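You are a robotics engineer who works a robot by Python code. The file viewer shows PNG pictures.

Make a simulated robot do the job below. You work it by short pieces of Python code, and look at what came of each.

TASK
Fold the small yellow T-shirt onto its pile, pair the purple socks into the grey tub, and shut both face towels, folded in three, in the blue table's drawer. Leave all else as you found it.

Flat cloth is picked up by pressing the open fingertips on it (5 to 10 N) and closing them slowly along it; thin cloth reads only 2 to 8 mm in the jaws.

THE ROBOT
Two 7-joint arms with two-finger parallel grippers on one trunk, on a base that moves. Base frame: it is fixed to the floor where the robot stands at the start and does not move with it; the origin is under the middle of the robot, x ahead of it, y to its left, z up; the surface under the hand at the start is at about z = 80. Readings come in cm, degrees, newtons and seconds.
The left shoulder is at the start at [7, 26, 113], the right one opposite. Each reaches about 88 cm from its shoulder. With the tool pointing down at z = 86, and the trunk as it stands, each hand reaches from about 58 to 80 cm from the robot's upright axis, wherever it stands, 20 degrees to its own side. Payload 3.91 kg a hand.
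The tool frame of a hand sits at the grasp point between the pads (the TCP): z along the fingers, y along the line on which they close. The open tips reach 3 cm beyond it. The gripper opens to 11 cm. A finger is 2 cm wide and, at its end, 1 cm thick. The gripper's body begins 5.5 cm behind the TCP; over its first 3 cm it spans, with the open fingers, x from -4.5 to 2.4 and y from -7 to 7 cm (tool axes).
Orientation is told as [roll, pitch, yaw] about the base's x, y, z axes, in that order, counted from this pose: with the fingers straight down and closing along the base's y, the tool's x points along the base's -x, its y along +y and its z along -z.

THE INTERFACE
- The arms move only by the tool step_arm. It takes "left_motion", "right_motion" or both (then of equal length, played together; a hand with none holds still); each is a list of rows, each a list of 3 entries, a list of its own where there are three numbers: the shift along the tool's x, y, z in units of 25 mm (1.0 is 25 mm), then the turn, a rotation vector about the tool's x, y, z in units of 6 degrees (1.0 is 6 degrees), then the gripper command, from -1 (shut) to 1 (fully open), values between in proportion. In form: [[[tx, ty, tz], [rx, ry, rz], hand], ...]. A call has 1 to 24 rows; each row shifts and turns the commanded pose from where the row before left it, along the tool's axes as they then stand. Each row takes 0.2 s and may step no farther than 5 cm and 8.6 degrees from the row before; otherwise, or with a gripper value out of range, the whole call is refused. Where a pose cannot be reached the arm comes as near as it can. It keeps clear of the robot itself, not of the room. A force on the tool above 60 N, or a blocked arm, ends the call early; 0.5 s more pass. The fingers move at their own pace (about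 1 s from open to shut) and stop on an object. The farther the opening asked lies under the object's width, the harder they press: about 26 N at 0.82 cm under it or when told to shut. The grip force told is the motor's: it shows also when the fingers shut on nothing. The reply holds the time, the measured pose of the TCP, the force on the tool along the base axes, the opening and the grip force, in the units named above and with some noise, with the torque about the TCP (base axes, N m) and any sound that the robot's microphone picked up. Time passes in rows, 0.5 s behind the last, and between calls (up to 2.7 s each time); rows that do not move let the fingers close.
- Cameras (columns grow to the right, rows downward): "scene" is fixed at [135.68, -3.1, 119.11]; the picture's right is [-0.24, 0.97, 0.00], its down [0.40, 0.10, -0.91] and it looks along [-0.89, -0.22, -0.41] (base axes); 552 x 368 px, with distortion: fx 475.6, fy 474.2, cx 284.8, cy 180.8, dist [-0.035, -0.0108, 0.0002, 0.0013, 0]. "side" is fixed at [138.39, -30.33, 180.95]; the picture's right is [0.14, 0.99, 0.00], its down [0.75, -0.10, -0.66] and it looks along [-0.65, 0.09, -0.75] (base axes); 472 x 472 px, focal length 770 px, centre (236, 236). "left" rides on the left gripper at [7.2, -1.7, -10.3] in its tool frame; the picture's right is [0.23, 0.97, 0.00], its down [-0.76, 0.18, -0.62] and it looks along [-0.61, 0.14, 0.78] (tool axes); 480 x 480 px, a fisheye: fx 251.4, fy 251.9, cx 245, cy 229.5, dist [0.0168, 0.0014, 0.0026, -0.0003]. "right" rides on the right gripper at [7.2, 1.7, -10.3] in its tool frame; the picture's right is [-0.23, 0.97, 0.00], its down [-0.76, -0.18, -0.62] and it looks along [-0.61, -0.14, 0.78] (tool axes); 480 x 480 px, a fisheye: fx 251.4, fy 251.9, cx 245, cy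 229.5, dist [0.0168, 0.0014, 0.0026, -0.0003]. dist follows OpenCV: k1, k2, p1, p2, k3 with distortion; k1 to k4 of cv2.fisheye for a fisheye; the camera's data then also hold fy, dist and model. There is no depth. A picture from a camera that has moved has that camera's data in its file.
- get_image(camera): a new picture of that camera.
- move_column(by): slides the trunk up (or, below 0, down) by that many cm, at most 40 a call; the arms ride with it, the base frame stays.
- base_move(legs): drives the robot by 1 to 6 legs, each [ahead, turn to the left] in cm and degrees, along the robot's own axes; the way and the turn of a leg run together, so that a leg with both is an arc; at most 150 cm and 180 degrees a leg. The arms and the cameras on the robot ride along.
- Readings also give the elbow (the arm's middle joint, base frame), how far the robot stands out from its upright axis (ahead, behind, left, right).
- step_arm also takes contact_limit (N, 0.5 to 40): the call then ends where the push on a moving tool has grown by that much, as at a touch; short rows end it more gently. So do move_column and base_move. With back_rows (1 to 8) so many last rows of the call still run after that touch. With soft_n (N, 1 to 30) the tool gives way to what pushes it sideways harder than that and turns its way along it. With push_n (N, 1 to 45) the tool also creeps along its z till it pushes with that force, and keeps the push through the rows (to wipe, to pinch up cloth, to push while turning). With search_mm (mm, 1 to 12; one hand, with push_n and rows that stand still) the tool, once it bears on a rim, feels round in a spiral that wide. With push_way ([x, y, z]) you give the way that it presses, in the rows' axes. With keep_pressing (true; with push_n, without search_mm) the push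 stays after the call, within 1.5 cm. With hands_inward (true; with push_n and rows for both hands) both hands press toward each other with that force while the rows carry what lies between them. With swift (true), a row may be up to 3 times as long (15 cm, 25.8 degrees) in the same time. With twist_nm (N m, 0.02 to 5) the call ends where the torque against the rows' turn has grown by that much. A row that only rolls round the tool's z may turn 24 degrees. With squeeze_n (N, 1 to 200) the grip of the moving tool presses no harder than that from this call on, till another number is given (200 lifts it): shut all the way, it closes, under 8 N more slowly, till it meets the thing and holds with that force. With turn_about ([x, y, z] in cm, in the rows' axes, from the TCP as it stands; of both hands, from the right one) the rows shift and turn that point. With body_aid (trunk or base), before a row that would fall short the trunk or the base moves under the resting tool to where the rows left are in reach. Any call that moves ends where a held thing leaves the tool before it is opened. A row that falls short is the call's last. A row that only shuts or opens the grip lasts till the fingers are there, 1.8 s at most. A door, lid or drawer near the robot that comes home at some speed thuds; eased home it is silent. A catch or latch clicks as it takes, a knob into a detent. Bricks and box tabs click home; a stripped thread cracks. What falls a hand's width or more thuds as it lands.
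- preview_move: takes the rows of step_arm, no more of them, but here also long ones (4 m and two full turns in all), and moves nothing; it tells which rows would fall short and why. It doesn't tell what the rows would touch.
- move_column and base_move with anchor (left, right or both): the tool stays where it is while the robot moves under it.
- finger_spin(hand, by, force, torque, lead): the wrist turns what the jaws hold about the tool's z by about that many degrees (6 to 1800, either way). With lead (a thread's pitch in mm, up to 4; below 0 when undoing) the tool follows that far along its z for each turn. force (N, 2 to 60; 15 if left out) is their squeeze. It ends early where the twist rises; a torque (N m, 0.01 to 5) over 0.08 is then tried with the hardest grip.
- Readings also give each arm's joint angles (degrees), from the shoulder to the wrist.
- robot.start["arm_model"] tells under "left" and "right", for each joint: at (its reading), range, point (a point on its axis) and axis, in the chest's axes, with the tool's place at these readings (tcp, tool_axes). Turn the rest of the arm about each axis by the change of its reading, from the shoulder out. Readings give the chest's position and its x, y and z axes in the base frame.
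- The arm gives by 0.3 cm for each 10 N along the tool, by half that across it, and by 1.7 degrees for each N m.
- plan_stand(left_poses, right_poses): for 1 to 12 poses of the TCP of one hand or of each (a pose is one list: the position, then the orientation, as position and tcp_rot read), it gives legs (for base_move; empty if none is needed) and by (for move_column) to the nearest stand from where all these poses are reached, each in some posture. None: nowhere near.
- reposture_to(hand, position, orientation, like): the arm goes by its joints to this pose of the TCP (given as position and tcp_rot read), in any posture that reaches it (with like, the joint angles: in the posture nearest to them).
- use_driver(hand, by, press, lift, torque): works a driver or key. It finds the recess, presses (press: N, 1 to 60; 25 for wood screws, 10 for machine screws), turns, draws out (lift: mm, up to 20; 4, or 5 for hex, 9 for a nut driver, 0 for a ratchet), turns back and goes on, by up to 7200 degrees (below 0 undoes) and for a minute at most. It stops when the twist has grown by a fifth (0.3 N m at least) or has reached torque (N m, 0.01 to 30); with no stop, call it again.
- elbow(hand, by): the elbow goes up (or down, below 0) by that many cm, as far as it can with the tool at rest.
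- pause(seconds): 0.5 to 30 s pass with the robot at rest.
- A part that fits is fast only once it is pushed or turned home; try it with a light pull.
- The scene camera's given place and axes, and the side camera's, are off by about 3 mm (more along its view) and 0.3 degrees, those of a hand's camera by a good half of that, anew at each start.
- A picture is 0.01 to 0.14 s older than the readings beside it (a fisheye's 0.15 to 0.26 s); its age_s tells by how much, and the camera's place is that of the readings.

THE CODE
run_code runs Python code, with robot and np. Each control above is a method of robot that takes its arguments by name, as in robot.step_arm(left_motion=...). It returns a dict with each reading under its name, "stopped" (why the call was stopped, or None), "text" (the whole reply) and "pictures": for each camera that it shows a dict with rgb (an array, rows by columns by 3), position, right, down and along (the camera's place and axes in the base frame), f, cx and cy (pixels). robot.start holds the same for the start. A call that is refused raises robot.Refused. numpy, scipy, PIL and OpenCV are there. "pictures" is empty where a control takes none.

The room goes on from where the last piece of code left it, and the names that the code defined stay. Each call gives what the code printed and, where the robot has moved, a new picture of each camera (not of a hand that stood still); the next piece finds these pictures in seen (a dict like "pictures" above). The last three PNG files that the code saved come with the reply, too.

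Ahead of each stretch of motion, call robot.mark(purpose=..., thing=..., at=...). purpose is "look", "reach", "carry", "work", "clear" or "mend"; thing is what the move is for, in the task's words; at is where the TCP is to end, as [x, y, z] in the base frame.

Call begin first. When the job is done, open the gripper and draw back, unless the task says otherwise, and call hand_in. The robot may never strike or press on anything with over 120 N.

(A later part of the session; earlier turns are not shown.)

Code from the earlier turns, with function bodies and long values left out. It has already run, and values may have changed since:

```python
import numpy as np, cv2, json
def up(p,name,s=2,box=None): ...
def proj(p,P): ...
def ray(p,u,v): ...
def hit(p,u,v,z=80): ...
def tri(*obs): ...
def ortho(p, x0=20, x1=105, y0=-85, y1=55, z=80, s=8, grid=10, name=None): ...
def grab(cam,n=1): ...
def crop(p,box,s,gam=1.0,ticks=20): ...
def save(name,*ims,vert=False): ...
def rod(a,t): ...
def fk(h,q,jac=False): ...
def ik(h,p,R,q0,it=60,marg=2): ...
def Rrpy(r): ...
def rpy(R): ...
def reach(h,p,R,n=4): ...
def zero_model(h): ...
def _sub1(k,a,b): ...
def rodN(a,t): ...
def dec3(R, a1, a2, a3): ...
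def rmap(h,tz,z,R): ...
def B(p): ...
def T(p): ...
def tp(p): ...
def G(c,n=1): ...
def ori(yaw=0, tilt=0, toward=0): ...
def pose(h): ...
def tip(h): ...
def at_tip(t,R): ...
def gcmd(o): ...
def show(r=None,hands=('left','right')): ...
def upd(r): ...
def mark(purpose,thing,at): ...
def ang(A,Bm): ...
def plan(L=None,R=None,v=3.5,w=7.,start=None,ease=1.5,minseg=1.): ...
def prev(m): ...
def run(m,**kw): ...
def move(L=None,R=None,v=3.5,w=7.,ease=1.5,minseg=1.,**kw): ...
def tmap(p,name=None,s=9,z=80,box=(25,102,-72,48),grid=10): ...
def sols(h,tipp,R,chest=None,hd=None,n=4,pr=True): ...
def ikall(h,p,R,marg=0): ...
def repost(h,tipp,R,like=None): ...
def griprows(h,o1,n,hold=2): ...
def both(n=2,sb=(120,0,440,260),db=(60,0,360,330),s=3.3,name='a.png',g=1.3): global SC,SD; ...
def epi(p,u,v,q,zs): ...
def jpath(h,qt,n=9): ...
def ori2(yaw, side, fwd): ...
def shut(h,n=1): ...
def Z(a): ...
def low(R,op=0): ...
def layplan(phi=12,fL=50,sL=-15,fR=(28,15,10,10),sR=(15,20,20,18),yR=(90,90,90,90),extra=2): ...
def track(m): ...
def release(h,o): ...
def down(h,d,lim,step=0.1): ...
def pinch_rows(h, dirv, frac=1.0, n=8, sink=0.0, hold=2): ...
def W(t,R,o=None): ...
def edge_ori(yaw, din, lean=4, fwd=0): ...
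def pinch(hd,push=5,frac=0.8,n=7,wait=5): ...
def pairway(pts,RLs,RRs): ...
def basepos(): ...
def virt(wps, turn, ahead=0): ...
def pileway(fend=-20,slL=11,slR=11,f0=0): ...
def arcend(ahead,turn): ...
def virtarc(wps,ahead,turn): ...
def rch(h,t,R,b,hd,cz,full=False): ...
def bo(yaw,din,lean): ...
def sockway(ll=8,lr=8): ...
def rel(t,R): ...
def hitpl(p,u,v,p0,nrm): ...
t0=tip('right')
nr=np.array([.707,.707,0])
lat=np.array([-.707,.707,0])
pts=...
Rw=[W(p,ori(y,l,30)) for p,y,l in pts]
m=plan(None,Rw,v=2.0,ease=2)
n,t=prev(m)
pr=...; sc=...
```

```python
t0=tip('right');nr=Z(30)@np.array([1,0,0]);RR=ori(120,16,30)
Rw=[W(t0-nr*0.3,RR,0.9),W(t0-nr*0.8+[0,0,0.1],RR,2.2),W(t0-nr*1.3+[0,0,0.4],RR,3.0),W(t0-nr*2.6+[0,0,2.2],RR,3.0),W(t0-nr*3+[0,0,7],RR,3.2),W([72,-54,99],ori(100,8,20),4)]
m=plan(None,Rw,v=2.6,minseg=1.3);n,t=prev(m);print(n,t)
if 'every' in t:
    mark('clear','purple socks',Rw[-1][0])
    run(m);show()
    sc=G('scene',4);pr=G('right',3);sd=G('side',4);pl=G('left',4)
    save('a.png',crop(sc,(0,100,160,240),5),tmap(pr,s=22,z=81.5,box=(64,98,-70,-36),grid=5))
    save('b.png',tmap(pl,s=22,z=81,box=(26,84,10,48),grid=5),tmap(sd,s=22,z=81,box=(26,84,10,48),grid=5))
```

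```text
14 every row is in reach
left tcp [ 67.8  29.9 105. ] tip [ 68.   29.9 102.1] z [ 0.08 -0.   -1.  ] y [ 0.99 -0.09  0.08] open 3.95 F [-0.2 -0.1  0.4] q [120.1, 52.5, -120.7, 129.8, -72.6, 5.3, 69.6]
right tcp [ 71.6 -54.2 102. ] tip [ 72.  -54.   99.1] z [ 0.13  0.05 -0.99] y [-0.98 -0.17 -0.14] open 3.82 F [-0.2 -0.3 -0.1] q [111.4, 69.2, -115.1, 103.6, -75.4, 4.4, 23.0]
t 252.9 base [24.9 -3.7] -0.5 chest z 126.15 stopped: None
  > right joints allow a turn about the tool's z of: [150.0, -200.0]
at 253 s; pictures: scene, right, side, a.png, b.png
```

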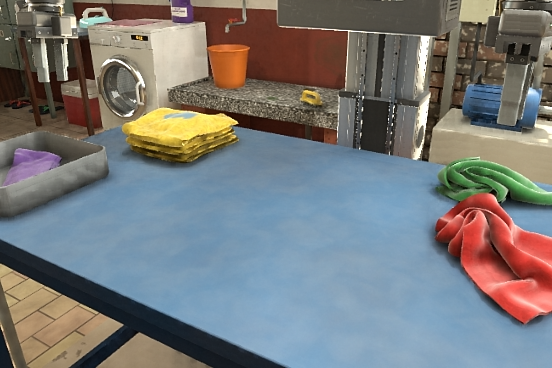

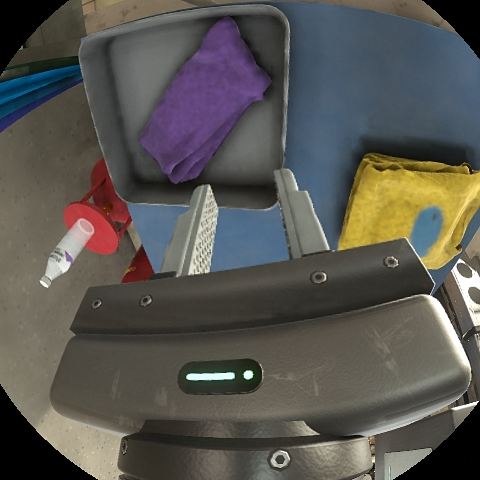

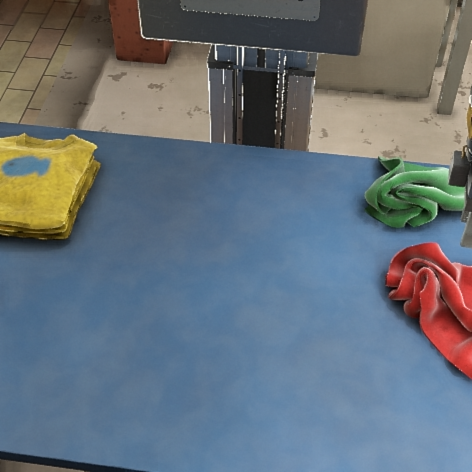

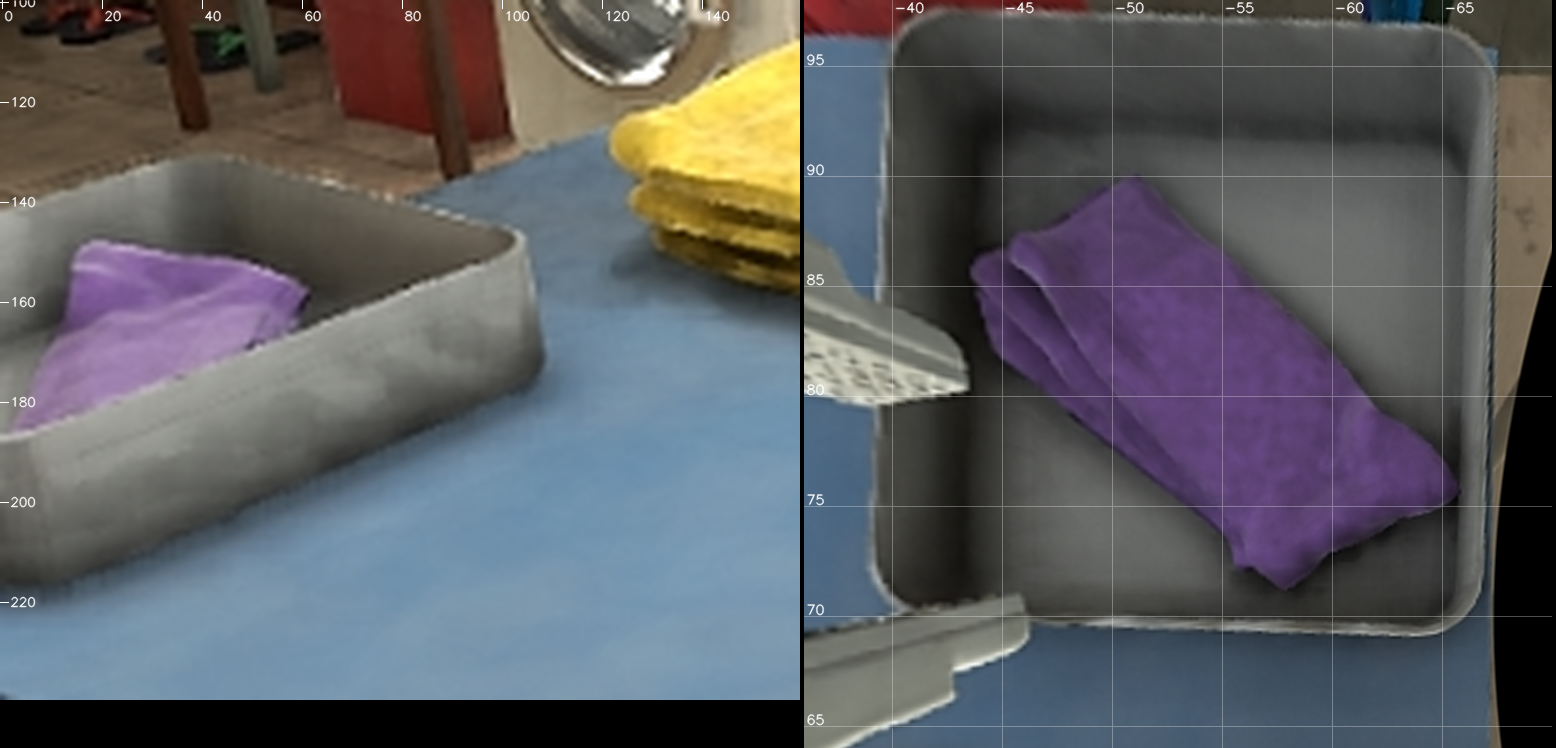

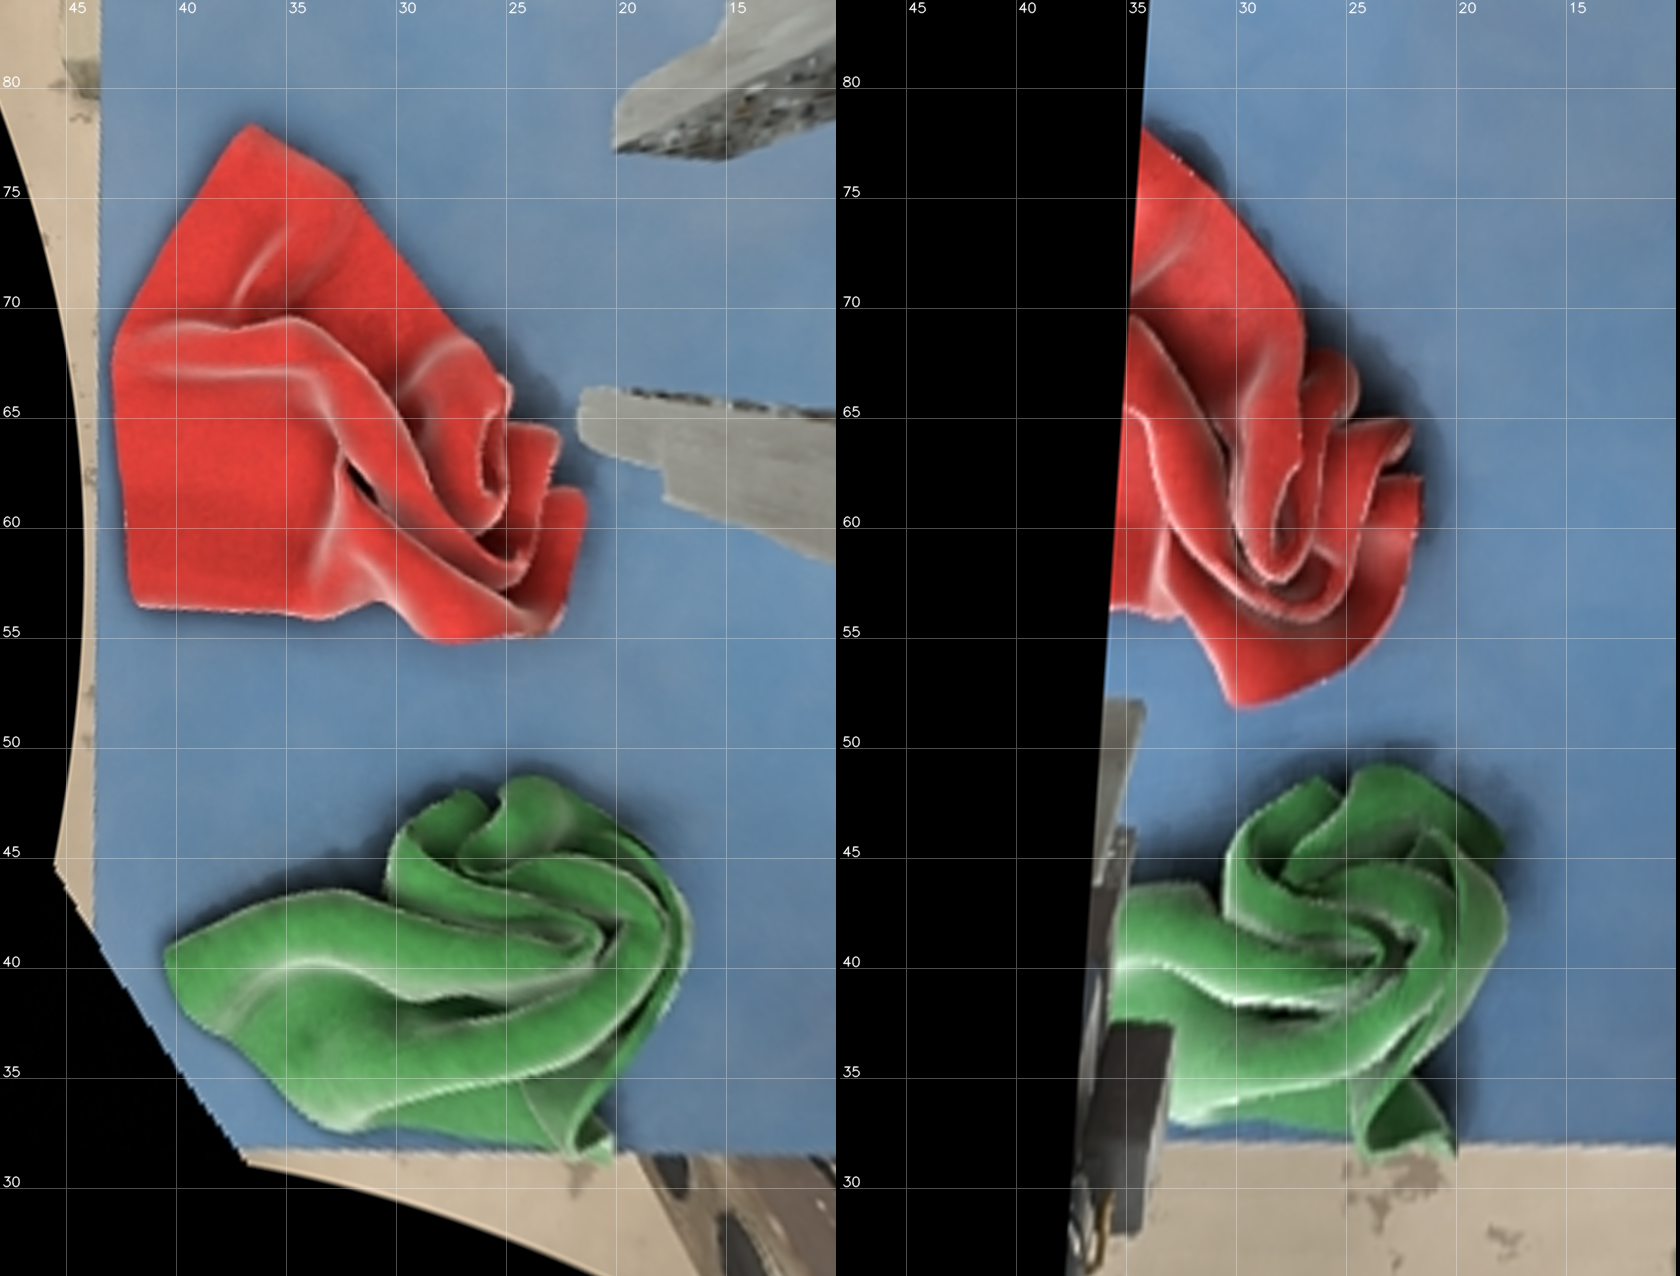

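```python
n1=np.array([-0.535,-0.845,0]);n2=np.array([0.05,-0.999,0])
g1=np.array([76.05,36.7,81.2]);g2=np.array([58.6,40.9,81.2])
R1=edge_ori(148,n1,4);R2=edge_ori(3,n2,4)
for ah,turn in((-5,45),(-5,50),(-5,55),(-6,60)):
    b=arcend(ah,turn);hd=basepos()[1]+turn
    print(ah,turn,b.round(1),[ (cz,rch('left',g2,R2,b,hd,cz,True),rch('right',g1,R1,b,hd,cz,True)) for cz in(126,)],[ (cz,rch('left',g2,R2,b,hd,cz),rch('right',g1,R1,b,hd,cz)) for cz in(120,)])
    Lw=[W(g2+[0,0,8],R2),W(g2-[0,0,1],R2),W(g2+[-3,-6,15],R2),W([47,32,115],ori(-30))];Rw=[W(g1+[0,0,8],R1),W(g1-[0,0,1],R1),W(g1+[-5,-8,15],R1),W([68,17,115],ori(140))]
    m=plan(virtarc(Lw,ah,turn),virtarc(Rw,ah,turn),v=4.5);print('   ',prev(m))
save('a.png',crop(pl,(100,0,340,180),6))
```

```text
-5 45 [20.4 -5.5  0. ] [(126, (array([  83,   -2, -118,   52,  -63,   15,  107]), 20), None)] [(120, 22, -1)]
    (35, 'right hand would fall short: row 7, 8, 9, 10, 11, 12 (row 7: joint 3 at its end (1 is at the shoulder); short by 0.5 cm and 0.0 degrees; another posture of the arm reaches the last pose; with body_aid the robot looks for a place from which the rows are in reach)')
-5 50 [20.5 -5.7  0. ] [(126, (array([  83,  -13, -127,   41,  -59,   25,  105]), 10), None)] [(120, 14, -1)]
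    (32, 'right hand would fall short: row 7, 8, 9 (row 7: joint 3 at its end (1 is at the shoulder); short by 0.6 cm and 0.0 degrees; another posture of the arm reaches the last pose; with body_aid the robot looks for a place from which the rows are in reach)')
-5 55 [20.6 -5.9  0. ] [(126, None, (array([  81,   -4, -146,   23,  -54,   46,   42]), 0))] [(120, 3, 14)]
    (32, 'right hand would fall short: row 9 (row 9: joint 3 at its end (1 is at the shoulder); short by 1.6 cm and 0.0 degrees; another posture of the arm reaches the last pose; with body_aid the robot looks for a place from which the rows are in reach)')
-6 60 [19.9 -6.5  0. ] [(126, None, (array([  80,    4, -128,   24,  -66,   32,   30]), 17))] [(120, -1, 18)]
    (35, 'left hand would fall short: row 8, 9, 10, 11, 12 (row 8: joint 2 at its end (1 is at the shoulder); short by 3.2 cm and 5.0 degrees; another posture of the arm reaches the last pose; with body_aid the robot looks for a place from which the rows are in reach)')
at 253 s; pictures: scene, side, a.png
```

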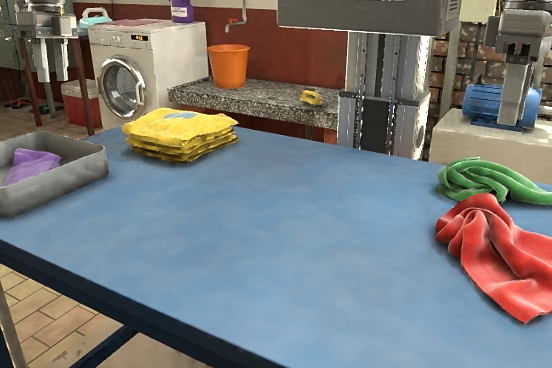

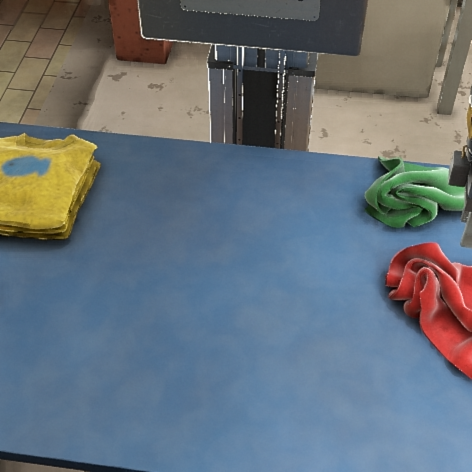

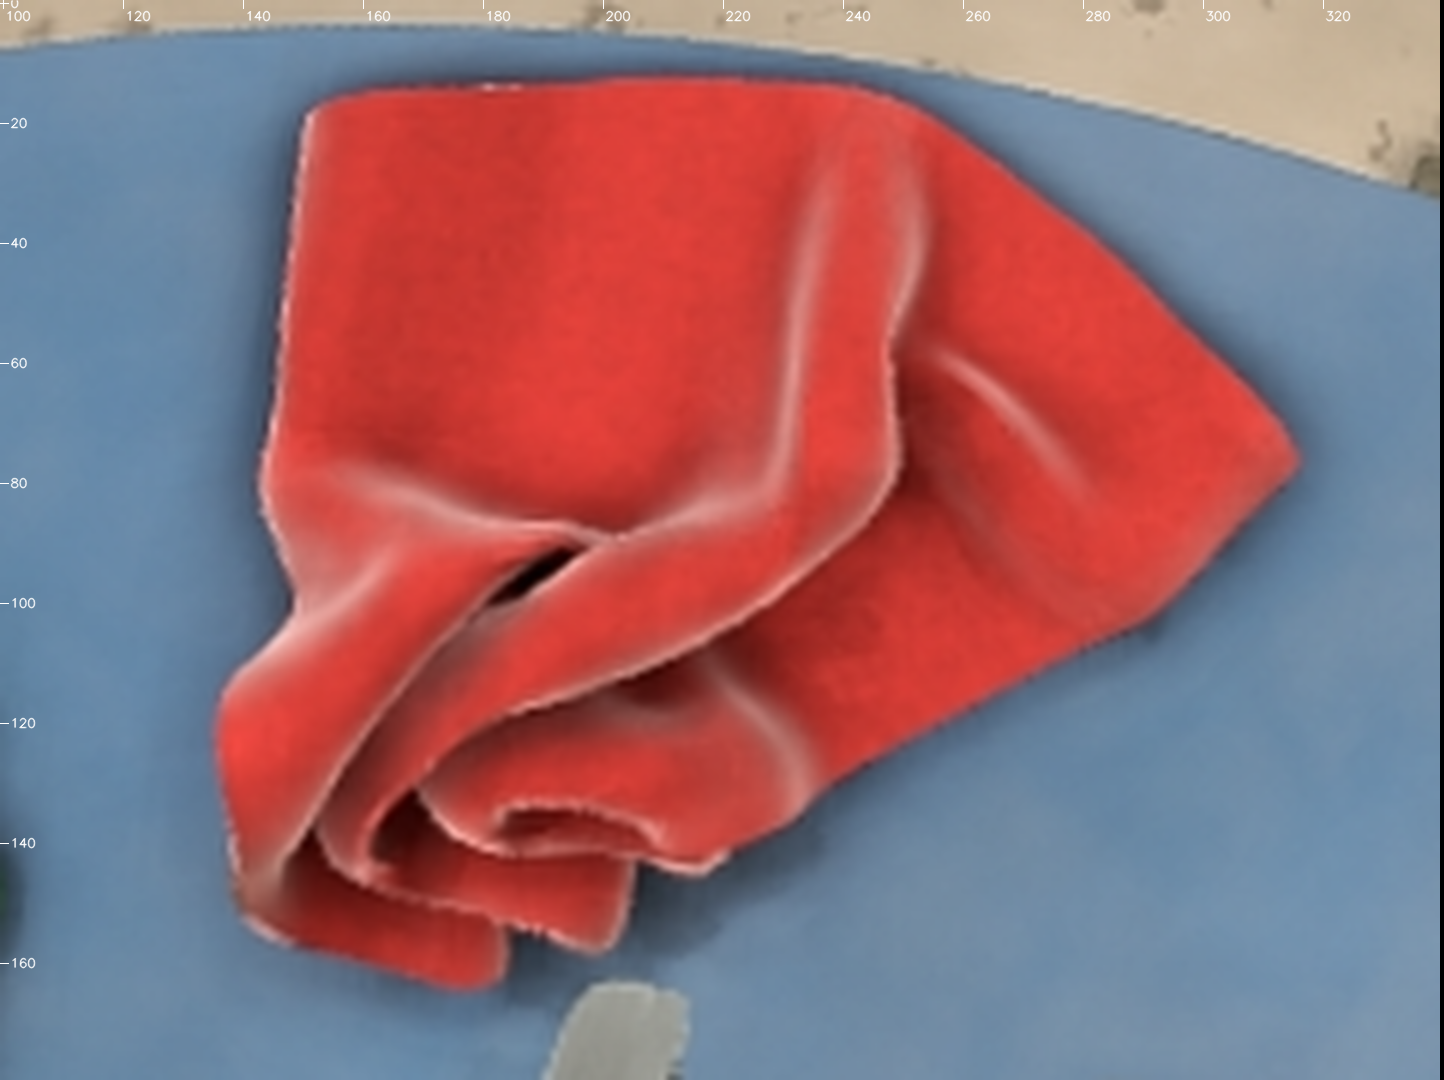

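```python
ah,turn=-4.5,50
R1=edge_ori(148,n1,2.5);R2=edge_ori(3,n2,4)
Rv=virtarc([W(g1+[-2.5,-4,15],ori(148,3,58),3.6)],ah,turn)
Lw=[W([59,38,96],ori(-35),3.6)]
m=plan(Lw,Rv,v=4);n,t=prev(m);print(n,t)
if 'every' in t:
    mark('reach','red face towel',at_tip(g2,R2))
    run(m)
    upd(robot.base_move(legs=[[ah,turn]],anchor='left'));show()
    upd(robot.move_column(by=-6))
    m=plan([W(g2+[0,-0.3,4],R2,3.6)],[W(g1+[0,0,4],R1,3.6)],v=2.5);n,t=prev(m);print(n,t)
    if 'every' in t:
        run(m);show()
        pl=G('left',3);pr=G('right',3)
        save('b.png',tmap(pl,s=30,z=80.4,box=(50,72,28,48),grid=2),tmap(pr,s=30,z=80.4,box=(64,86,26,46),grid=2))
```

```text
12 every row is in reach
left tcp [57.  39.7 99. ] tip [57.  39.7 96. ] z [-0.    0.01 -1.  ] y [0.53 0.85 0.01] open 3.64 F [0.3 0.1 0.2] q [102.7, -8.7, -120.0, 66.0, -65.2, 23.8, 82.7]
right tcp [71.6 35.  99. ] tip [71.7 35.1 96. ] z [ 0.03  0.04 -1.  ] y [-0.49 -0.87 -0.05] open 3.54 F [-0.1 -0.2 -0.1] q [98.8, 10.8, -112.3, 67.7, -72.2, 13.4, 49.4]
t 264.3 base [20.6 -5.9] 51.9 chest z 126.13 stopped: None
7 every row is in reach
left tcp [58.6 40.8 88.1] tip [58.6 40.6 85.1] z [ 0.   -0.07 -1.  ] y [-0.05  1.   -0.07] open 3.64 F [0.  0.2 0.5] q [92.9, -11.9, -117.3, 47.9, -69.5, 24.5, 103.9]
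right tcp [76.1 36.8 88.2] tip [76.1 36.7 85.2] z [-0.02 -0.04 -1.  ] y [-0.53 -0.85  0.04] open 3.54 F [0.2 0.1 0.2] q [91.4, -2.3, -128.7, 31.7, -71.0, 34.4, 32.4]
t 267.6 base [20.6 -5.9] 51.8 chest z 120.1 stopped: None
  > left joints allow a turn about the tool's z of: [300.0, -80.0]
  > right joints allow a turn about the tool's z of: [150.0, -220.0]
at 268 s; pictures: scene, right, left, side, b.png
```

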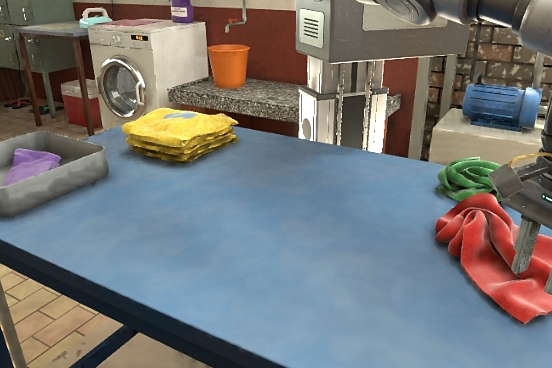

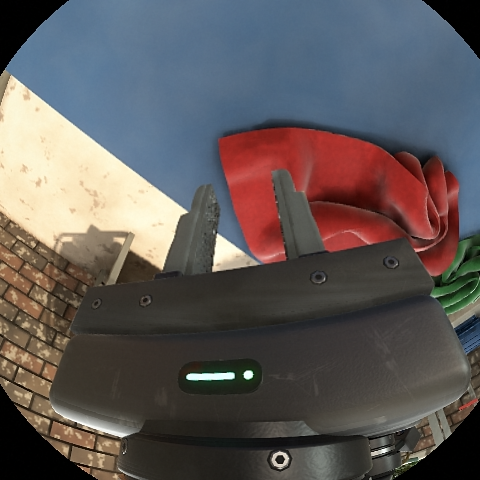

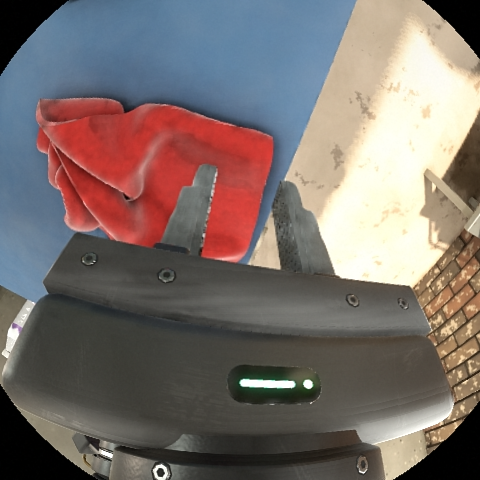

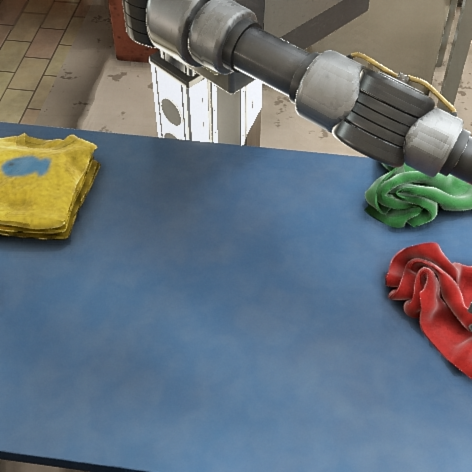

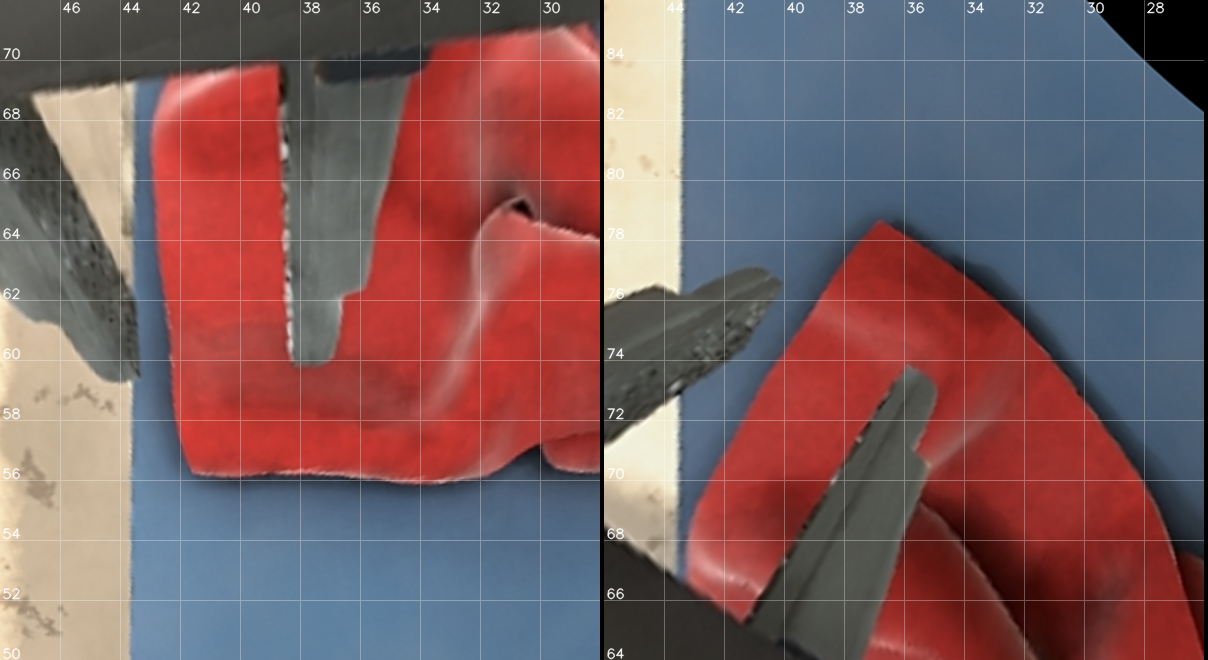

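```python
n1=np.array([-0.58,-0.815,0]);g1=np.array([76.3,37.05,81.2]);g2=np.array([58.2,40.8,81.2])
R1=edge_ori(145,n1,2.5);R2=edge_ori(4,n2,4)
m=plan([W(g2,R2,3.6)],[W(g1,R1,3.6)],v=2);n,t=prev(m);print(n,t)
print(prev(plan([W(g2-[0,0,1.2],R2,3.6)],[W(g1-[0,0,1.2],R1,3.6)],v=2)))
if 'every' in t:
    run(m)
    pinch({'left':n2,'right':n1},push=5,frac=0.8)
    pl=G('left',2);pr=G('right',2)
    save('c.png',crop(pl,(120,60,380,300),3),crop(pr,(120,60,380,300),3))
```

```text
4 every row is in reach
(5, 'every row is in reach')
left tcp [58.3 39.8 83.5] tip [58.3 39.6 80.5] z [ 0.01 -0.06 -1.  ] y [-0.07  1.   -0.06] open 0.65 F [0.2 1.3 4.7] q [87.8, -12.2, -117.2, 47.1, -67.2, 19.8, 105.3]
right tcp [75.6 36.2 83.3] tip [75.5 36.1 80.3] z [-0.02 -0.04 -1.  ] y [-0.58 -0.82  0.04] open 0.86 F [0.3 1.2 4.7] q [85.9, -2.4, -126.4, 29.0, -69.1, 30.2, 34.9]
t 272.6 base [20.6 -5.9] 51.8 chest z 120.1 stopped: None
  > left joints allow a turn about the tool's z of: [300.0, -80.0]
  > right joints allow a turn about the tool's z of: [150.0, -230.0]
at 273 s; pictures: scene, right, left, side, c.png
```

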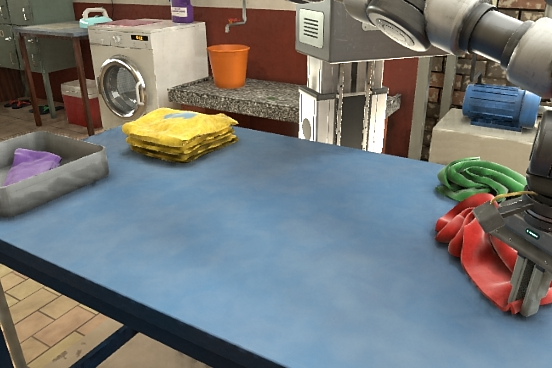

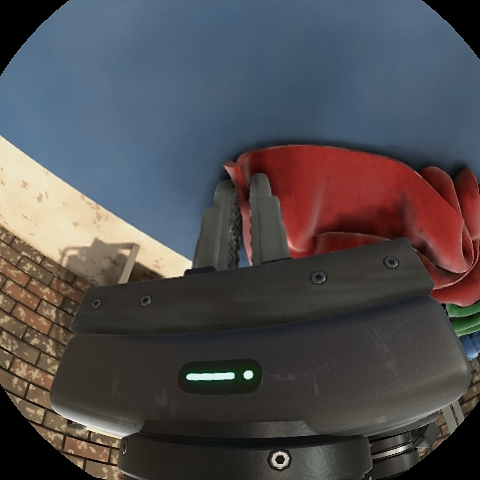

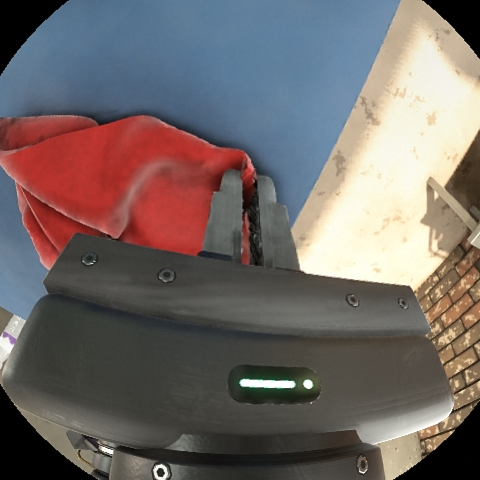

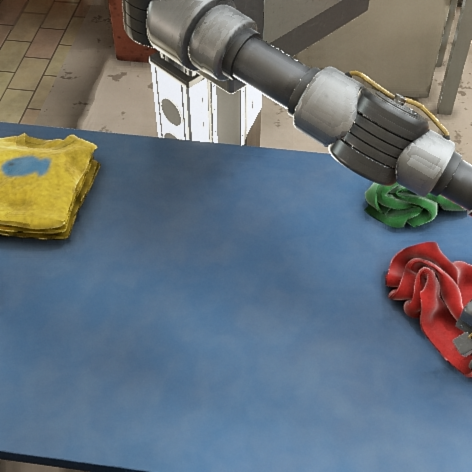

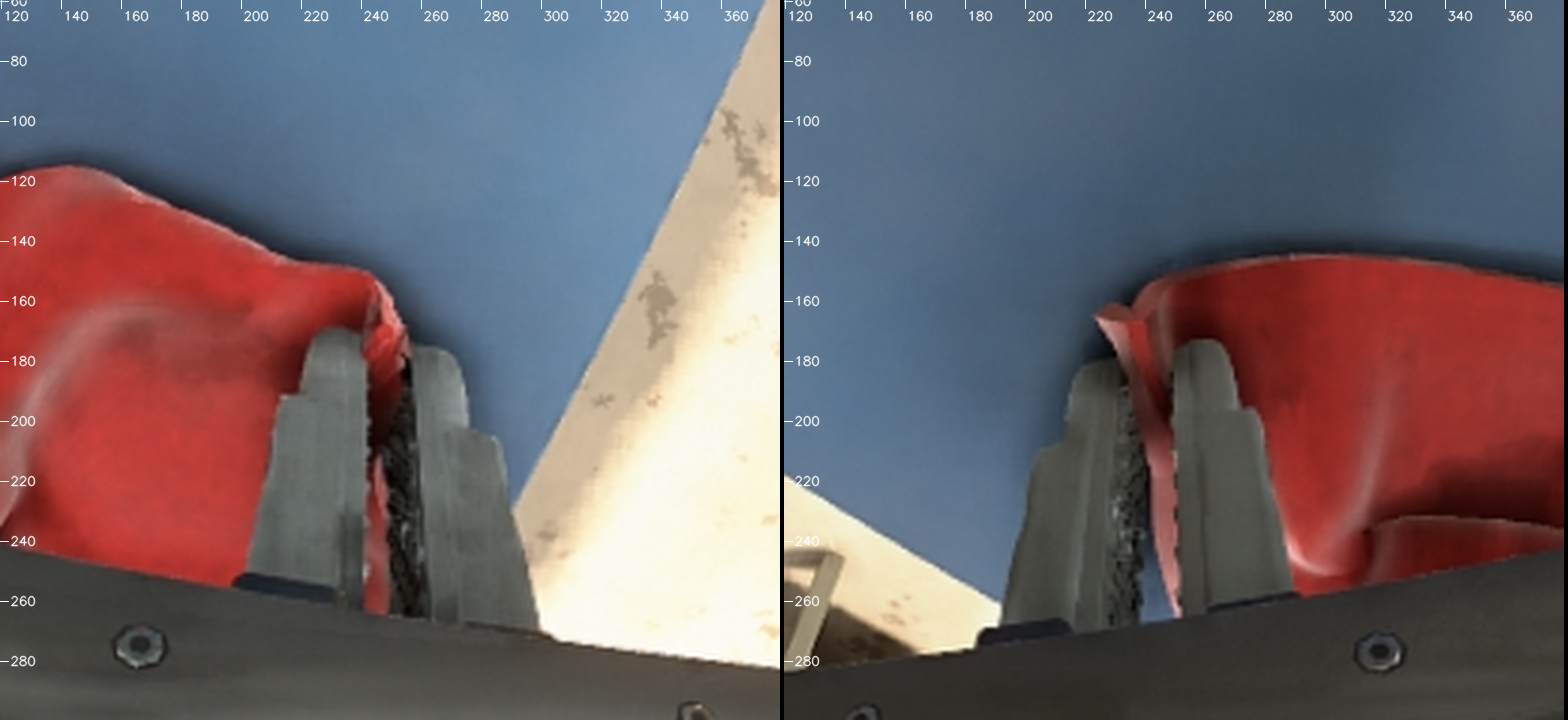

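```python
def pairW(c,a,half,z,lean=0,side=0,o=None):
    # c centre, a heading that the towel's normal (away from robot) points to
    e=Z(a)@np.array([0,1,0]);c=np.array([c[0],c[1],z],float)
    return W(c+e*half,Z(a)@ori2(-90,-side,lean),o),W(c-e*half,Z(a)@ori2(90,side,lean),o)
tl,tr=tip('left'),tip('right')
a1=pairW((63.5,31.5),68,9.3,96);a2=pairW((59.5,31),53,9.8,107)
Lw=[W(tl+[0.3,-2,5],edge_ori(-2,n2,2)),a1[0],a2[0]];Rw=[W(tr+[-1,-2,5],edge_ori(155,n1,0)),a1[1],a2[1]]
m=plan(Lw,Rw,v=2.8,ease=2);n,t=prev(m);print(n,t)
if 'every' in t:
    mark('carry','red face towel',[50,-20,112])
    run(m);upd(robot.move_column(by=10));show()
    sc=G('scene',3);sd=G('side',3);pl=G('left',3);pr=G('right',3)
    save('a.png',crop(sc,(372,0,552,260),3.5),crop(sd,(322,0,472,300),3))
```

```text
13 every row is in reach
left tcp [ 51.8  36.9 119.8] tip [ 51.8  36.9 116.8] z [-0. -0. -1.] y [ 0.6  0.8 -0. ] open 0.52 F [ 0.8 -0.1  0. ] q [122.9, -0.6, -112.0, 84.7, -70.8, 34.9, 86.1]
right tcp [ 67.5  25.  119.7] tip [ 67.5  25.  116.7] z [-0.01  0.   -1.  ] y [-0.6 -0.8  0. ] open 0.88 F [-0.1 -0.2 -0.3] q [126.6, 20.1, -119.0, 99.4, -69.3, 31.5, 75.0]
t 277.6 base [20.6 -5.9] 51.8 chest z 130.13 stopped: None
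at 278 s; pictures: scene, right, left, side, a.png
```

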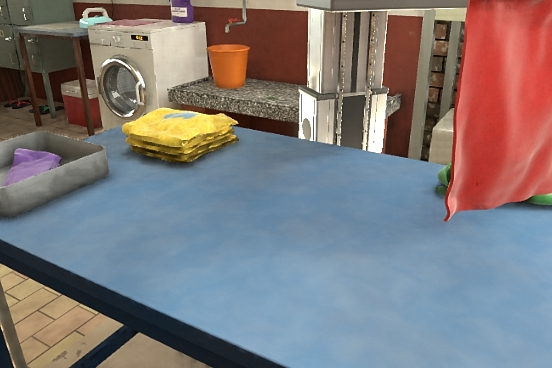

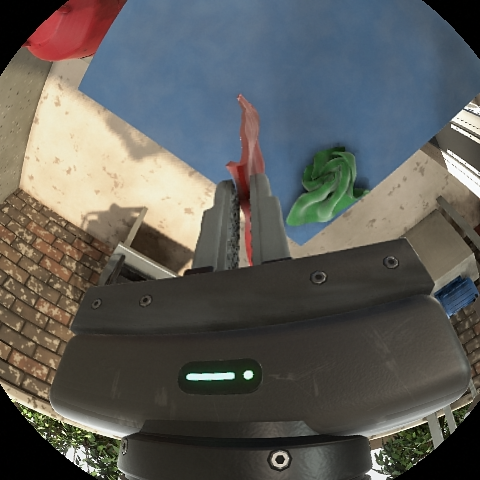

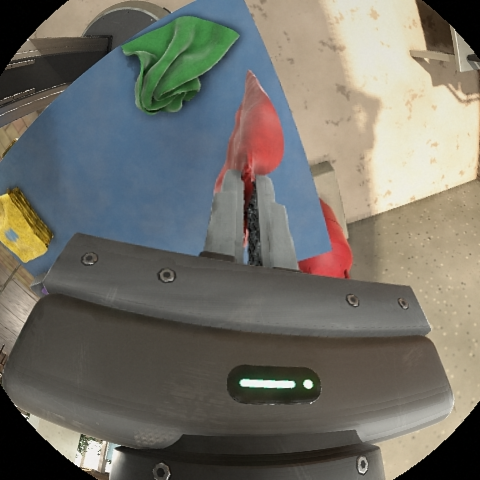

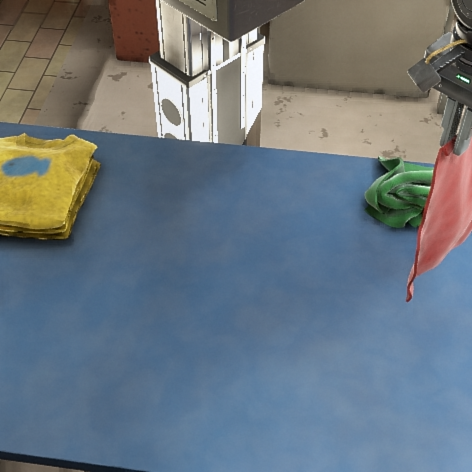

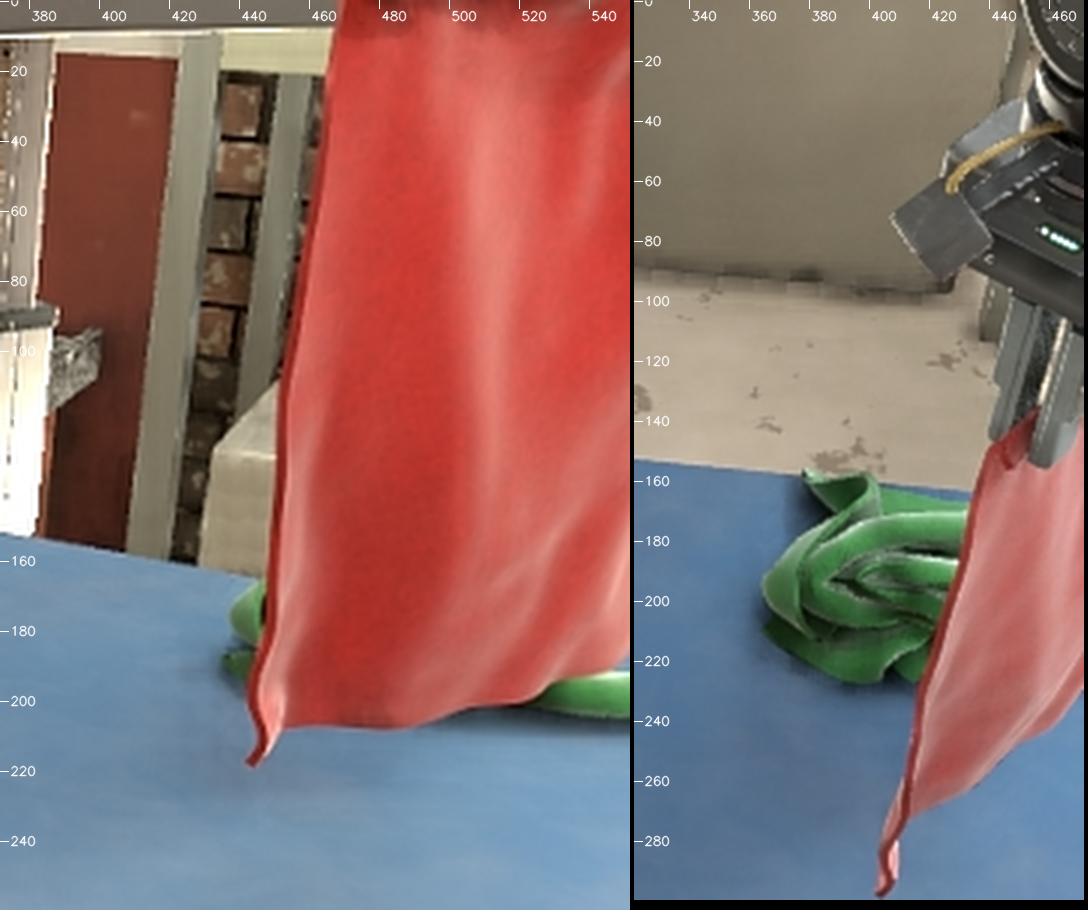

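```python
print(tri((sc,444,218),(sd,404,297),(pr,240,96)))
print([hit(pl,250,70,z).round(1) for z in (86,88,90,92)])
save('c.png',crop(pl,(170,50,330,280),4),crop(pr,(170,50,330,280),4))
save('b.png',tmap(pl,s=24,z=82,box=(26,54,12,46),grid=2),tmap(pr,s=24,z=82,box=(26,54,12,46),grid=2))
```

```text
(array([68.67, 24.04, 86.6 ]), array([0.14, 0.45, 0.59]))
[array([47. , 39.6, 86. ]), array([46.9, 39.6, 88. ]), array([46.8, 39.6, 90. ]), array([46.7, 39.6, 92. ])]
at 278 s; pictures: c.png, b.png
```

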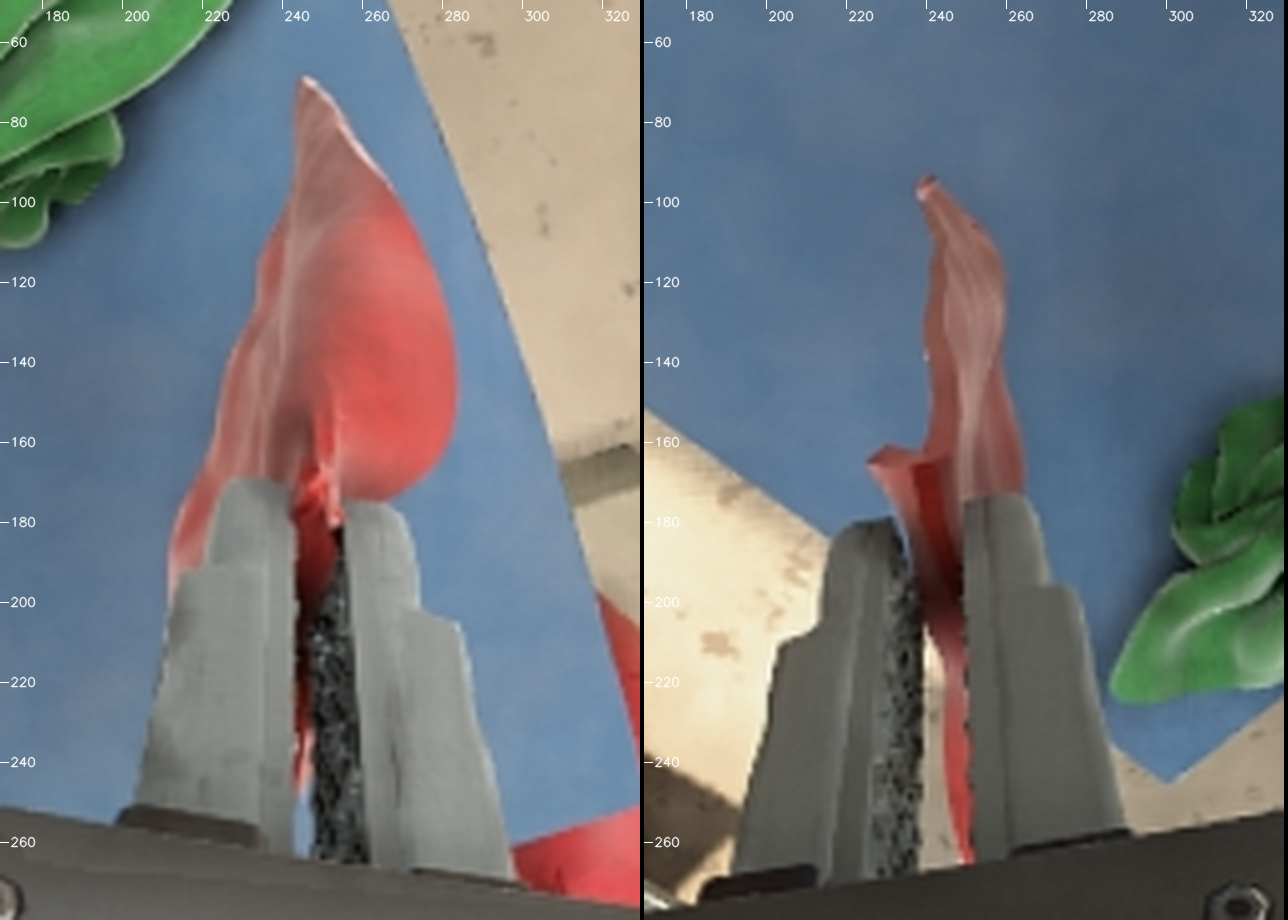

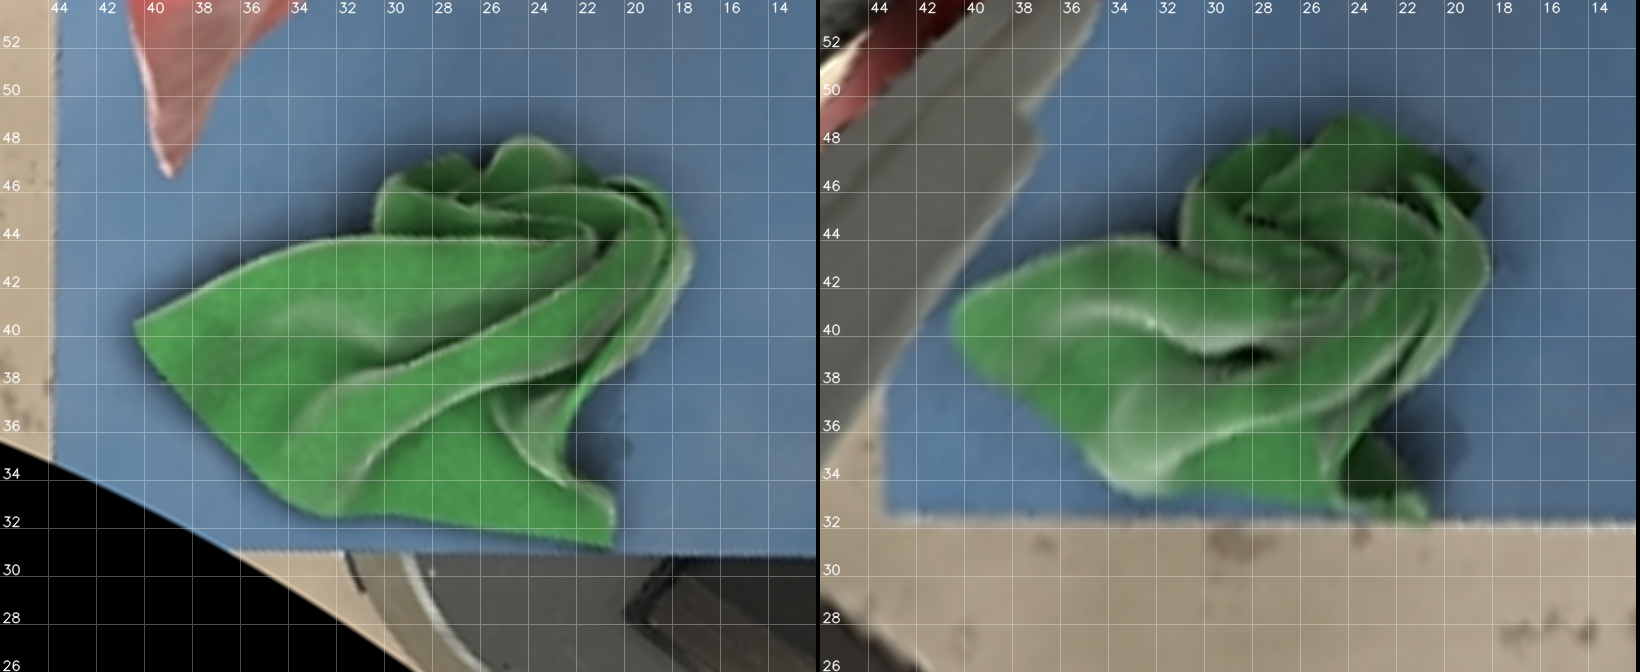

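```python
upd(robot.base_move(legs=[[-6,-52],[-18,0]]));show()
sc=G('scene',3);sd=G('side',3);pl=G('left',3);pr=G('right',3)
save('a.png',crop(sc,(170,0,370,200),4),crop(sd,(50,0,290,200),4))
```

```text
left tcp [ 50.2  -6.8 119.9] tip [ 50.2  -6.8 116.9] z [-0. -0. -1.] y [ 1.    0.01 -0.  ] open 0.52 F [-0.2 -0.6  0. ] q [122.9, -0.6, -111.9, 84.8, -70.8, 34.9, 85.9]
right tcp [ 50.2 -26.5 119.8] tip [ 50.2 -26.5 116.8] z [ 0.  0. -1.] y [-1.   -0.01 -0.  ] open 0.6 F [-0.2  0.1 -0.1] q [126.6, 20.1, -118.8, 99.7, -69.4, 31.2, 75.1]
t 284.9 base [-2.5 -8. ] -0.7 chest z 130.14 stopped: None
at 285 s; pictures: scene, right, left, side, a.png
```

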